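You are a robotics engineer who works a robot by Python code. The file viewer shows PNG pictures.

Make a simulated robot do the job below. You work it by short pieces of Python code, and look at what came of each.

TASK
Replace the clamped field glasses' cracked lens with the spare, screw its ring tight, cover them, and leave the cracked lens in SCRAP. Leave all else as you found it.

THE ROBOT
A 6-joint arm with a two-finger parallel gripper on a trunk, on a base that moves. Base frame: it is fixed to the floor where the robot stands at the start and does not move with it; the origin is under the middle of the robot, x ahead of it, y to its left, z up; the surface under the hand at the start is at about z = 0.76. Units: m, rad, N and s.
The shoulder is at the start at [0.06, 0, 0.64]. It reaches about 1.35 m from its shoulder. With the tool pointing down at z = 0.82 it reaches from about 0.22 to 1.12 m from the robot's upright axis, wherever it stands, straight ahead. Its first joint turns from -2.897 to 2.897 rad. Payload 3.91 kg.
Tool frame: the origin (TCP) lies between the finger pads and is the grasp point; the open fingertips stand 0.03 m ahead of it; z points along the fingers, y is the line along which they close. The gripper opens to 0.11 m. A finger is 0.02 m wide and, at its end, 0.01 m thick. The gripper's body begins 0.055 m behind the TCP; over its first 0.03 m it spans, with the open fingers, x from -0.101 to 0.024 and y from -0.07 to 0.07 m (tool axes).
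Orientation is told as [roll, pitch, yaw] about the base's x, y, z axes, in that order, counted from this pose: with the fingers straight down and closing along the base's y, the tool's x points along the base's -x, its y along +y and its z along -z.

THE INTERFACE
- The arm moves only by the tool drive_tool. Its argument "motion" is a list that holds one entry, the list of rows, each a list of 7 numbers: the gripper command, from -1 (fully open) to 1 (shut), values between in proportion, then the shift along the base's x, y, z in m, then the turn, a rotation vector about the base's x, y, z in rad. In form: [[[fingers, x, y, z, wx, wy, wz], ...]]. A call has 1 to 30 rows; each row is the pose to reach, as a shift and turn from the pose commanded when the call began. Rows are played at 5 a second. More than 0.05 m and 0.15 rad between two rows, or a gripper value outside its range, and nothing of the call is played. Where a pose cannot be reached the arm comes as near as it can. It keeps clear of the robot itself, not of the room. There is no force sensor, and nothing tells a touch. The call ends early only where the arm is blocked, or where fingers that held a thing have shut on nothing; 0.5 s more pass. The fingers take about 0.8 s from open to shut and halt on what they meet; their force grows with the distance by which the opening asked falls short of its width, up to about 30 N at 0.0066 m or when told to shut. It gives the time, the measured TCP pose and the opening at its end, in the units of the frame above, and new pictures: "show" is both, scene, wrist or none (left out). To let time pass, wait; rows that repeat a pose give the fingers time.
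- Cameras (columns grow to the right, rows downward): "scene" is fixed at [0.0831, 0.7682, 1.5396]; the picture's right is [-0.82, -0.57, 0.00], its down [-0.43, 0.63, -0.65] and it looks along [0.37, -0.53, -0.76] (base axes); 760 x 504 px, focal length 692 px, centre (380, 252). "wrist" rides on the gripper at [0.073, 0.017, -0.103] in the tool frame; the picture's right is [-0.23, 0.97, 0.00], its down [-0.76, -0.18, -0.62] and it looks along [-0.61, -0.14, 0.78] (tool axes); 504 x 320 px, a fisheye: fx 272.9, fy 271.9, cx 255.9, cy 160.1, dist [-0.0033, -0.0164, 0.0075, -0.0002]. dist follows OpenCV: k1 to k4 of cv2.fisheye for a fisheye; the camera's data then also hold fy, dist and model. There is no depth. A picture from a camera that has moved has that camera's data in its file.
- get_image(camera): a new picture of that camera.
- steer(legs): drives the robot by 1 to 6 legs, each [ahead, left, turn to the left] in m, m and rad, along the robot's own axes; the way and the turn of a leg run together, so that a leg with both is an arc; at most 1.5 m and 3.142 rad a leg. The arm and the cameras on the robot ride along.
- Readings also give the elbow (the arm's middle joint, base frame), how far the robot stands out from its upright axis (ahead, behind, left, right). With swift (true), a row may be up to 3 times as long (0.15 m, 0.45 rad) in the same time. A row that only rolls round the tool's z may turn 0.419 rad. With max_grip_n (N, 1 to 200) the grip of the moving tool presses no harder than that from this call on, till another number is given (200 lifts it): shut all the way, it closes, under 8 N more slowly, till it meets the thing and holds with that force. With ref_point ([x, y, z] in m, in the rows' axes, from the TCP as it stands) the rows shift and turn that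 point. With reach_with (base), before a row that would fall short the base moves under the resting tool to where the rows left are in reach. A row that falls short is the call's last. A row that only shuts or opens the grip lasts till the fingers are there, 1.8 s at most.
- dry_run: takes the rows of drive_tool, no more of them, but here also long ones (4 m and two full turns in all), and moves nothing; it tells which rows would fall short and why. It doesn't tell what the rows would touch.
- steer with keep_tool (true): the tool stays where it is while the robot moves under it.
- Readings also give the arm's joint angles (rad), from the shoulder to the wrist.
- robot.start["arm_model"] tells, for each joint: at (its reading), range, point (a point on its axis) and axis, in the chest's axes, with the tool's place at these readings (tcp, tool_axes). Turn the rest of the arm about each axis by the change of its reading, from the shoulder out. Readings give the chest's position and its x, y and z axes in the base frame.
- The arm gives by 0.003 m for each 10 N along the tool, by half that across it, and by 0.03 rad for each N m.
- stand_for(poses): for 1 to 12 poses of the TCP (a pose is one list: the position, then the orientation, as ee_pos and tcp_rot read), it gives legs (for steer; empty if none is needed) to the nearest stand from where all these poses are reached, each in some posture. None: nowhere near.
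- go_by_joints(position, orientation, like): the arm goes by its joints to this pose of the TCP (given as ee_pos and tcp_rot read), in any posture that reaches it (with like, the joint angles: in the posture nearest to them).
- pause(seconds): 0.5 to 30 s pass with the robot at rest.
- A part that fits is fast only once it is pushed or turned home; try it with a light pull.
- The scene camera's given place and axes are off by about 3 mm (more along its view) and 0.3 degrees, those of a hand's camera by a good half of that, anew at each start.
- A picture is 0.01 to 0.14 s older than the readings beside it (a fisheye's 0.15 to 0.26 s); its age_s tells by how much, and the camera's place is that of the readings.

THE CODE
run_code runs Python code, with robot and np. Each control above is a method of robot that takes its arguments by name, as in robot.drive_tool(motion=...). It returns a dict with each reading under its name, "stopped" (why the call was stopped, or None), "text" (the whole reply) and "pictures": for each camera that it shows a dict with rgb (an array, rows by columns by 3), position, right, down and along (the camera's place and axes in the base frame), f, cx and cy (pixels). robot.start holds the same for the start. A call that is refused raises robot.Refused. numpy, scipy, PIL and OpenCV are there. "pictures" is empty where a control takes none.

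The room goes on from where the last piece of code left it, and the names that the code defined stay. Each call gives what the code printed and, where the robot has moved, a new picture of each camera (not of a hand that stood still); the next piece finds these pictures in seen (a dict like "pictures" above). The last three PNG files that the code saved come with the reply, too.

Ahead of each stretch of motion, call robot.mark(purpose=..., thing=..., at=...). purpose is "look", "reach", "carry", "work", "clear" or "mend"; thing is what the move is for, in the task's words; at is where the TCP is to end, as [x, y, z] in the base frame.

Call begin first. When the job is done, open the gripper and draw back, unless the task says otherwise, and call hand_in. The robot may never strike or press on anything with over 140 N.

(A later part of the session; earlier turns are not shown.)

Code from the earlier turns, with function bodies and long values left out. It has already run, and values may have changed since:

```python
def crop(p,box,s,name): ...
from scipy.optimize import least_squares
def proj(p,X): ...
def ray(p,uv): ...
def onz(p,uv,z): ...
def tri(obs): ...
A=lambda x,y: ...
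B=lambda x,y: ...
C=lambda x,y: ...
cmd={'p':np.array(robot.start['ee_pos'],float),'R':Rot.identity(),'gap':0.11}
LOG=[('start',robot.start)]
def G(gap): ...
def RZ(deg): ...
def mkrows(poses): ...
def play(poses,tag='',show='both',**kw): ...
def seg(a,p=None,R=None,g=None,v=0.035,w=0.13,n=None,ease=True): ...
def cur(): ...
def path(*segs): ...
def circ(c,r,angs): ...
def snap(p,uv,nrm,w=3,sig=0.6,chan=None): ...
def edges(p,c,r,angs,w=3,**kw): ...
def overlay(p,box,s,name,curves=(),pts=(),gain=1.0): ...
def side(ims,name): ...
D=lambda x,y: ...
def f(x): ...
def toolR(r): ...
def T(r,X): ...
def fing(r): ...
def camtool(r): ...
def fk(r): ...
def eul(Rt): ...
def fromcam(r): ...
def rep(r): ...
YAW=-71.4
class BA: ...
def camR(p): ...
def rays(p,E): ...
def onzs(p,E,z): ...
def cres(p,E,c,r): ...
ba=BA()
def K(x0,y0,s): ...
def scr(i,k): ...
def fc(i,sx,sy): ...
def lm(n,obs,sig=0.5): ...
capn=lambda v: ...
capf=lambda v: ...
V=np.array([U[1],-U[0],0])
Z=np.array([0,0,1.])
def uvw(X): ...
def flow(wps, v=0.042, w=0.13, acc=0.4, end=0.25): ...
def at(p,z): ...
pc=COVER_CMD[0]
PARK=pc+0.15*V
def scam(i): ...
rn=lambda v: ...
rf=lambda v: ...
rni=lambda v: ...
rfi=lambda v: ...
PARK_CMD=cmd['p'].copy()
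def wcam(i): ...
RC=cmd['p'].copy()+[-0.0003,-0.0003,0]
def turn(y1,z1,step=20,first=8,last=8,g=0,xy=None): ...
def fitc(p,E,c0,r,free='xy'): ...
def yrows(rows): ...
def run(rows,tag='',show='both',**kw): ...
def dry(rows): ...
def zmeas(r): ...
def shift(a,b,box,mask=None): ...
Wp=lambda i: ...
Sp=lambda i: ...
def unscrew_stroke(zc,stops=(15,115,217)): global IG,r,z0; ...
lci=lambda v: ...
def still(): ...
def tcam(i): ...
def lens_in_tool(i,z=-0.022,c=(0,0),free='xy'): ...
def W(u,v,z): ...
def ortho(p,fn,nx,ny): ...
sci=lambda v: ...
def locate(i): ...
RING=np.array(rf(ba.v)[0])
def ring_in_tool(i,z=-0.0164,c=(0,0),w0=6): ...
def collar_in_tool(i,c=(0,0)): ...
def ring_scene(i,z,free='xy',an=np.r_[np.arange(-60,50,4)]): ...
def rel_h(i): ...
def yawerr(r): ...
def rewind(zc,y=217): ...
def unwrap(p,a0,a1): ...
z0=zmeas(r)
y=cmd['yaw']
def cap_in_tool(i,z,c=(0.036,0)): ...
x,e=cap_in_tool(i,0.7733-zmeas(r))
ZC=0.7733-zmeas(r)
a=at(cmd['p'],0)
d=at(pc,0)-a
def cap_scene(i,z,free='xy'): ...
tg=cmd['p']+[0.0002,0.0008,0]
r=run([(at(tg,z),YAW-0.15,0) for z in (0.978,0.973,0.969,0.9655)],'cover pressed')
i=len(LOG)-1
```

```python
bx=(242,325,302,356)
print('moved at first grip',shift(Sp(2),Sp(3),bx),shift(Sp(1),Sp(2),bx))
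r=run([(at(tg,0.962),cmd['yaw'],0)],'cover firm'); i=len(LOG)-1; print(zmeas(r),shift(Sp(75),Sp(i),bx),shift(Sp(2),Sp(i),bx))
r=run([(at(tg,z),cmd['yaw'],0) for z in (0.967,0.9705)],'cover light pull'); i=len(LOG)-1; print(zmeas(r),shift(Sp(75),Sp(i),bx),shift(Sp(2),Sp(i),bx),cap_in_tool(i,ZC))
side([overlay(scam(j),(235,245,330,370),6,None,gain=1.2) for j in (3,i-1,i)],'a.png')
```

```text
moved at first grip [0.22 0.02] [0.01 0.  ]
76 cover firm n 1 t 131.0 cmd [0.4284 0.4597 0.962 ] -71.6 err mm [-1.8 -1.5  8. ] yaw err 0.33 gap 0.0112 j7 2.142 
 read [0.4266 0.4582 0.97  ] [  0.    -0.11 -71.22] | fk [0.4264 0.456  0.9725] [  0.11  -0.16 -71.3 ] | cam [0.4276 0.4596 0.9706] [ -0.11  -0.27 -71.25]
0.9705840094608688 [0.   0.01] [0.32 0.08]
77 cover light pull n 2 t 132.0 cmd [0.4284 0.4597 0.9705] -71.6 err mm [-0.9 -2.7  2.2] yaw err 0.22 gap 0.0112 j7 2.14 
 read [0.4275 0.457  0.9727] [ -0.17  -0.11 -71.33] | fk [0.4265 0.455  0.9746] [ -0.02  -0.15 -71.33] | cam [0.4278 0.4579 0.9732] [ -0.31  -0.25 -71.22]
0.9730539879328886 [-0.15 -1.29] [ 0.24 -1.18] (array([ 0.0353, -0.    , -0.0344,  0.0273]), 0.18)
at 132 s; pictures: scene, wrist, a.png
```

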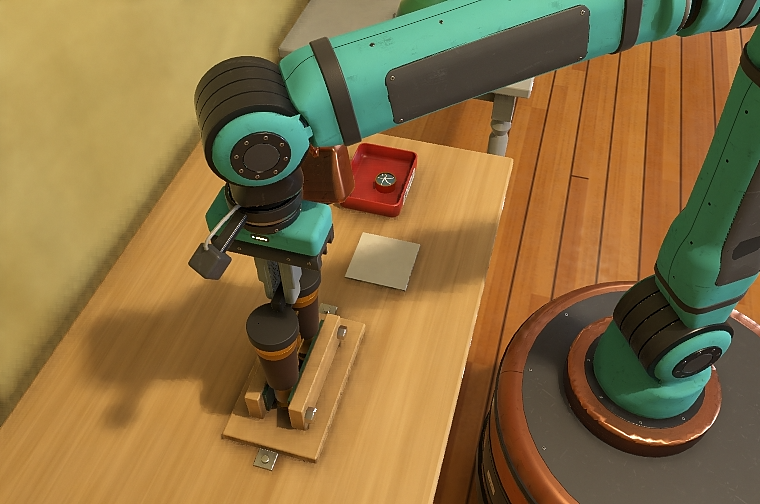

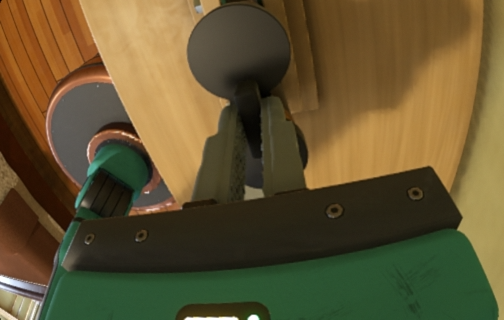

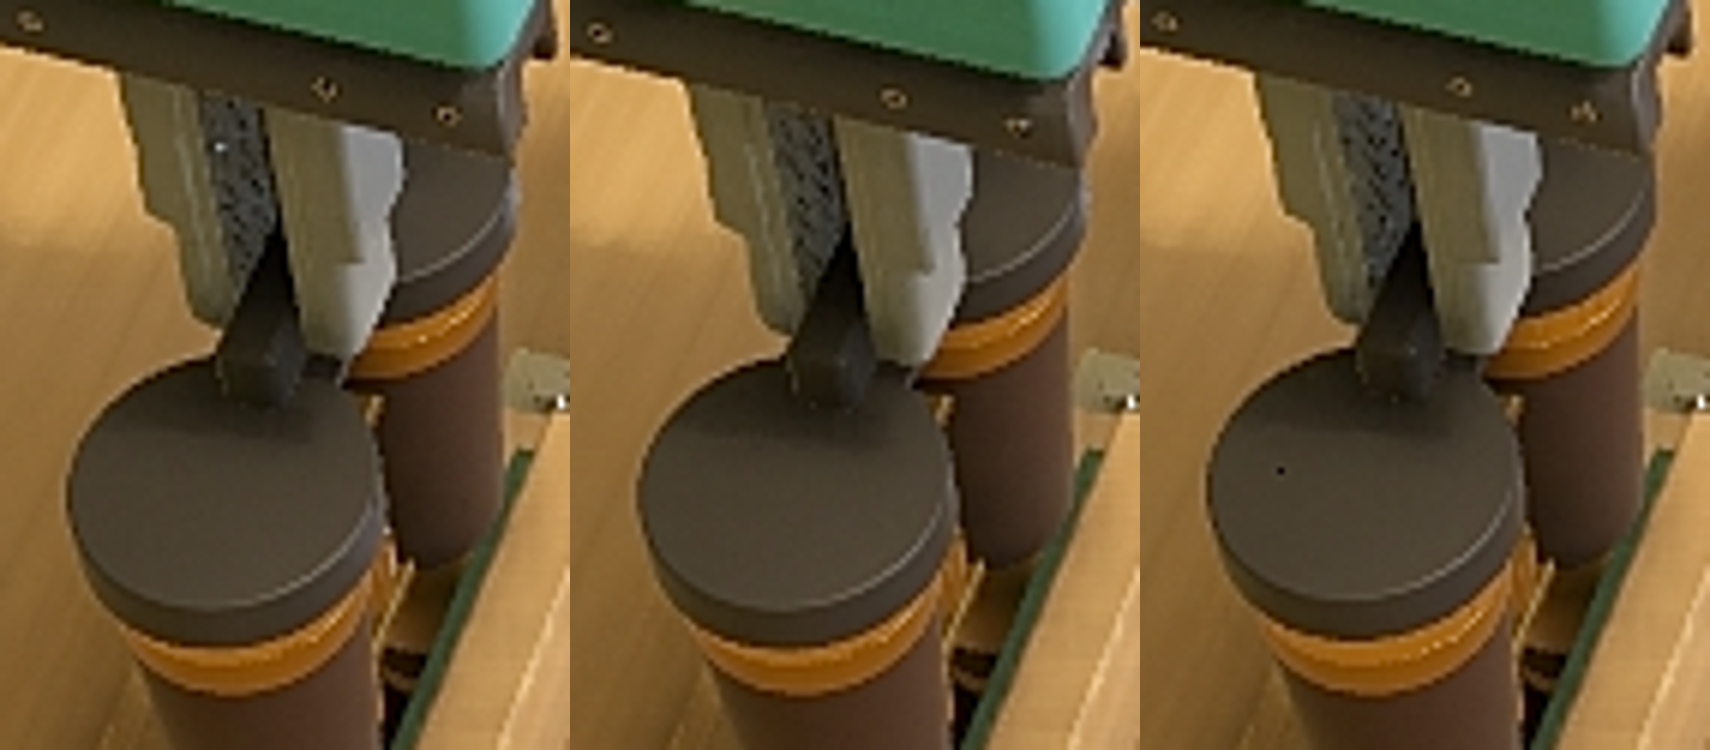

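```python
robot.mark(purpose='work',thing='cover of the field glasses',at=[0.4274,0.4577,0.9704])
tg2=tg+[0.0001,0.0002,0]
r=run([(at(tg2,z),cmd['yaw'],0) for z in (0.978,0.987)],'cover clear'); i=len(LOG)-1
x,e=cap_scene(i,zmeas(r)+ZC); print(x,e); dd=np.array([0.4155,0.4921])-x[:2]; print(dd); assert np.linalg.norm(dd)<0.0025
tg2=tg2+np.r_[0.6*dd,0]
r=run([(at(tg2,z),cmd['yaw'],0) for z in (0.981,0.975,0.970,0.9655,0.9615)],'cover home'); i=len(LOG)-1
print(zmeas(r),shift(Sp(2),Sp(i),bx),cap_scene(i,0.936),cap_in_tool(i,ZC))
side([overlay(scam(j),(235,245,330,370),7,None,gain=1.2) for j in (3,i)],'a.png')
```

```text
78 cover clear n 2 t 132.8 cmd [0.4285 0.4599 0.987 ] -71.6 err mm [-0.2 -3.1  0.9] yaw err 0.33 gap 0.0112 j7 2.14 
 read [0.4283 0.4568 0.9879] [ -0.17  -0.11 -71.22] | fk [0.426  0.4564 0.9899] [ -0.12  -0.21 -71.2 ] | cam [0.4278 0.4577 0.9891] [ -0.33  -0.25 -71.2 ]
[0.4151 0.4927 0.9541 0.0273] 0.43
[ 0.0004 -0.0006]
79 cover home n 5 t 134.1 cmd [0.4287 0.4595 0.9615] -71.6 err mm [ 0.4 -0.6  8.3] yaw err -0.24 gap 0.0112 j7 2.147 
 read [0.4291 0.4589 0.9698] [ -0.11  -0.17 -71.79] | fk [0.4264 0.4555 0.9717] [  0.11  -0.15 -71.69] | cam [0.4287 0.4583 0.9713] [ -0.18  -0.16 -71.71]
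0.9704973821122334 [-0.45 -0.22] (array([0.4165, 0.4924, 0.936 , 0.0273]), np.float64(0.15)) (array([ 0.0353, -0.    , -0.0344,  0.0273]), 0.22)
at 134 s; pictures: scene, wrist, a.png
```

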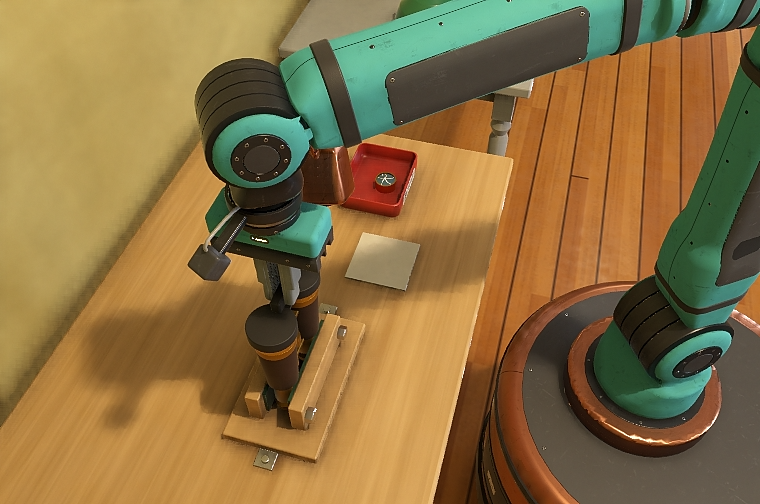

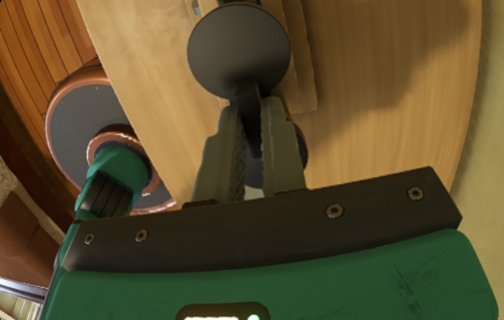

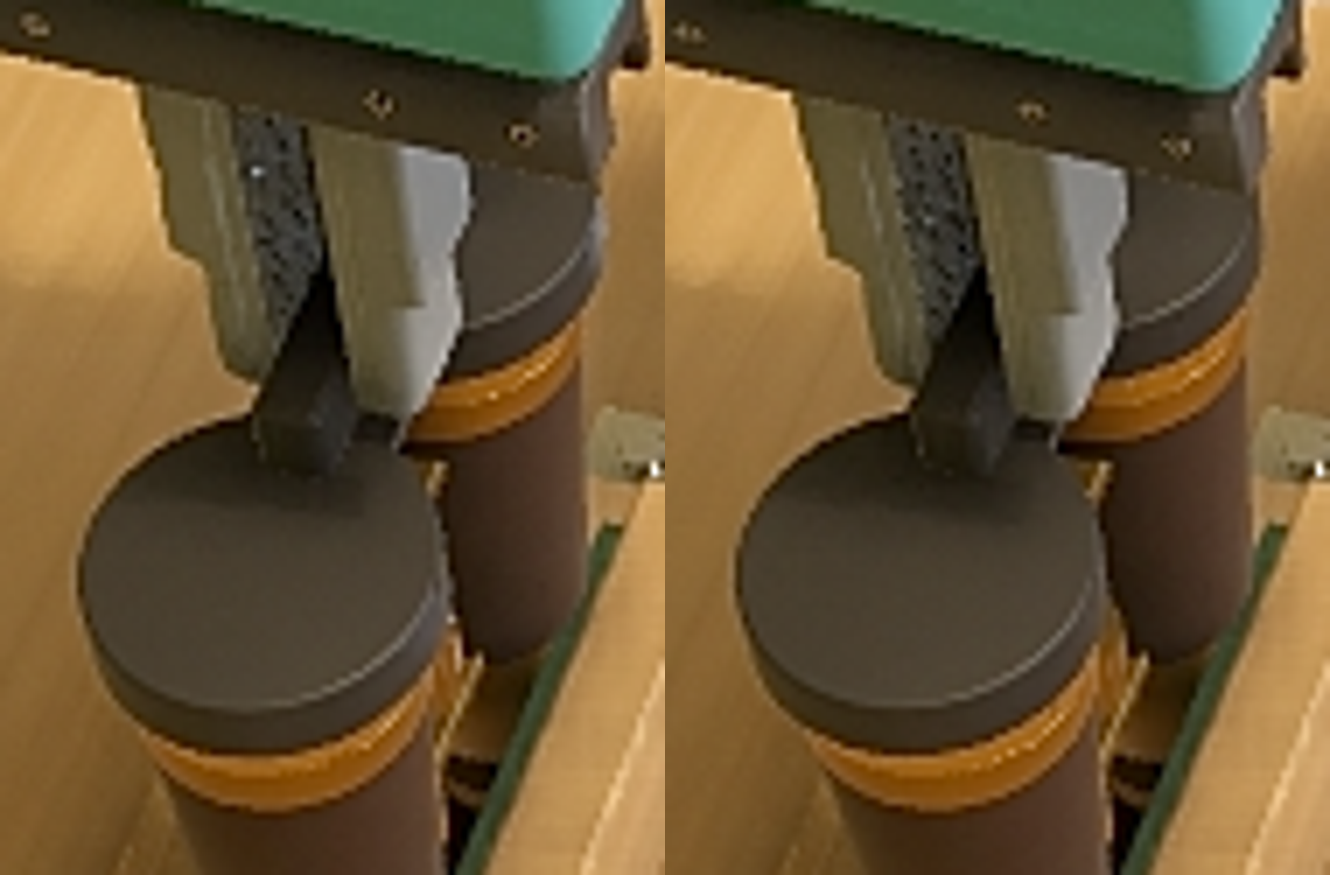

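```python
END=at(tg2-0.03*V,1.09)
robot.mark(purpose='clear',thing='cover of the field glasses',at=list(END))
r=run([(at(tg2,0.9675),cmd['yaw'],0)],'ease off',show='none')
y=cmd['yaw']
r=run([(cmd['p'],y,0.035)],'cover released')
r=run(flow([(at(tg2,1.0),y,0.05),(END,y,0.11)]),'draw back'); i=len(LOG)-1
print('cover near',shift(Sp(0),Sp(i),bx),'far',shift(Sp(0),Sp(i),(295,252,326,298)),'cloth',shift(Sp(1),Sp(i),(395,240,425,295)),'tray',shift(Sp(1),Sp(i),(398,143,424,220)))
side([overlay(scam(j),(235,245,335,375),7,None,gain=1.2) for j in (0,i)],'a.png');overlay(scam(i),(320,130,440,300),6,'b.png')
```

```text
80 ease off n 1 t 134.7 cmd [0.4287 0.4595 0.9675] -71.6 err mm [ 0.5 -0.6  2.4] yaw err -0.24 gap 0.0112 j7 2.145 
81 cover released n 1 t 135.3 cmd [0.4287 0.4595 0.9675] -71.6 err mm [-0.3 -1.9  2.3] yaw err -0.07 gap 0.0349 j7 2.145 
 read [0.4284 0.4576 0.9698] [ -0.11  -0.23 -71.62] | fk [0.4272 0.4558 0.9712] [  0.03  -0.12 -71.61] | cam [0.431  0.4574 0.9691] [ -0.25  -0.16 -71.55]
82 draw back n 6 t 137.0 cmd [0.4003 0.45   1.09  ] -71.6 err mm [ 0.2 -2.2  0.5] yaw err -0.01 gap 0.1095 j7 2.173 
 read [0.4005 0.4478 1.0905] [ -0.11  -0.34 -71.56] | fk [0.3979 0.4455 1.0932] [  0.15  -0.25 -71.52] | cam [0.4003 0.447  1.0937] [ -0.14  -0.26 -71.66]
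cover near [-0.44 -0.22] far [-0.44 -0.18] cloth [-0.12  0.07] tray [-0.03  0.01]
at 137 s; pictures: scene, wrist, a.png, b.png
```

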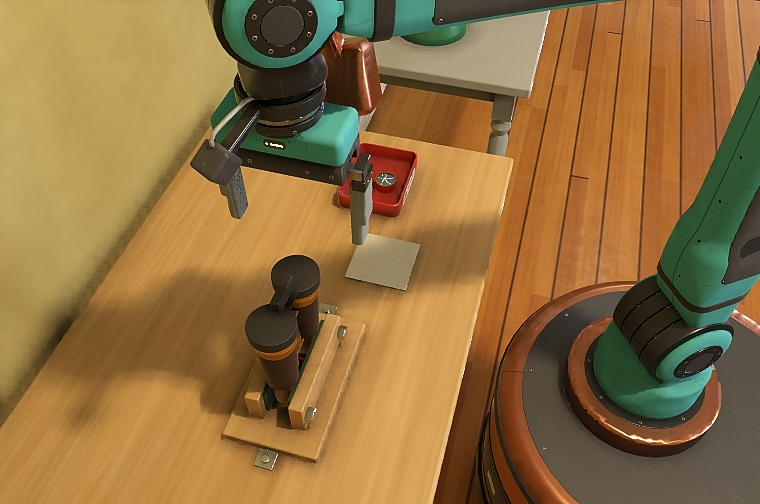

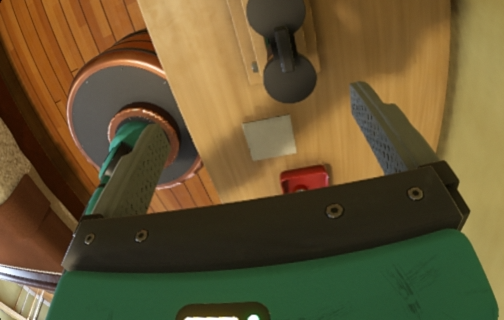

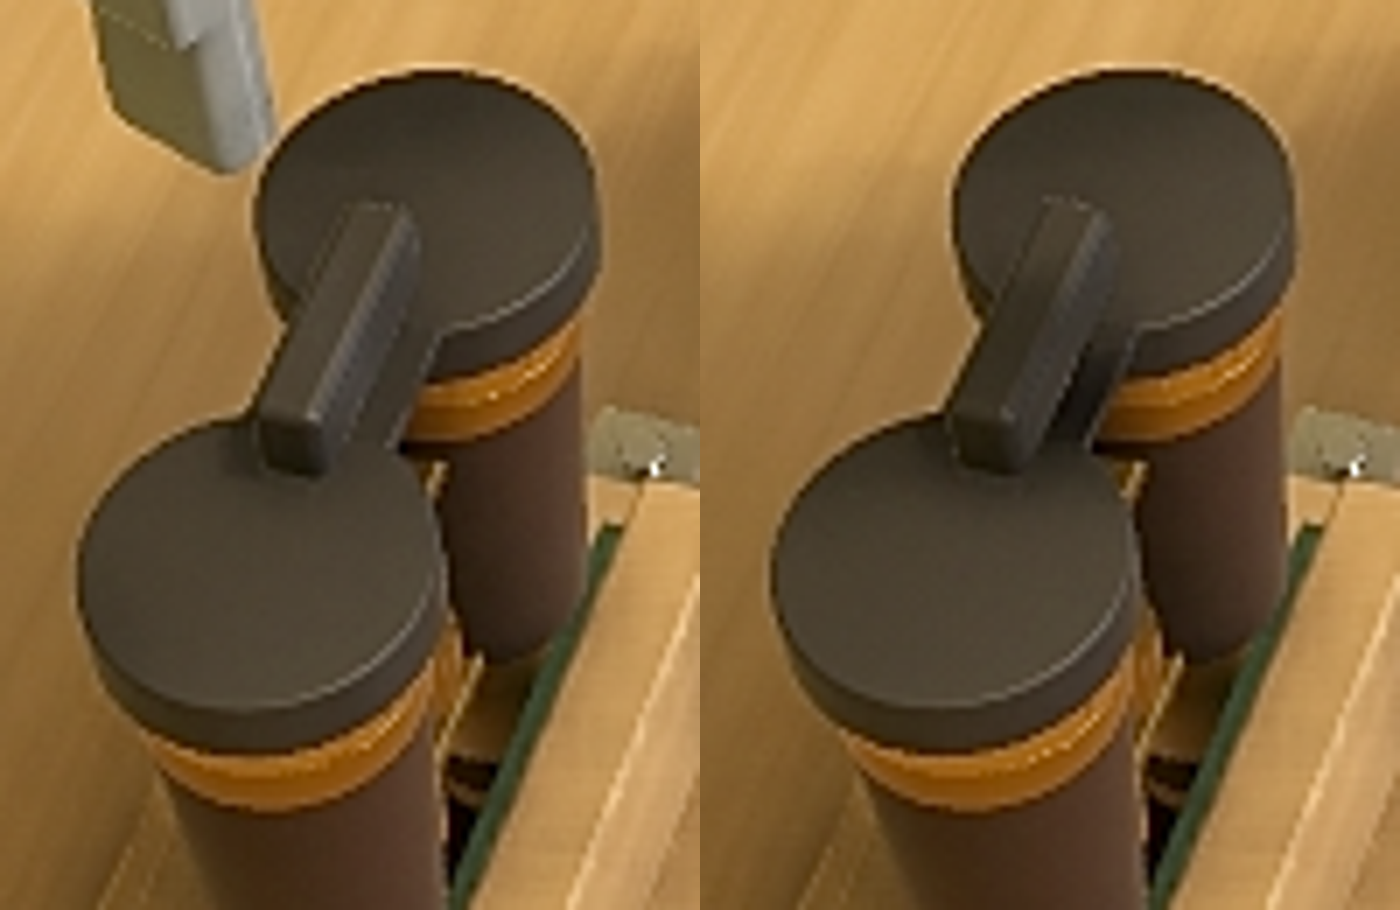

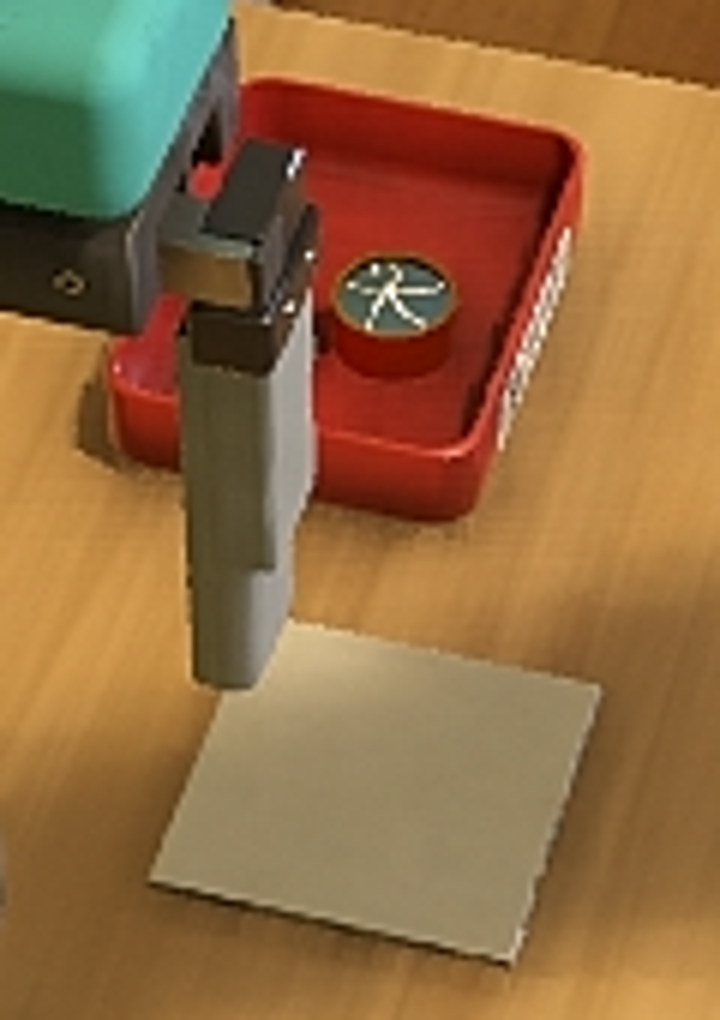

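Request:
hand_in()

```text
Handed in.
```

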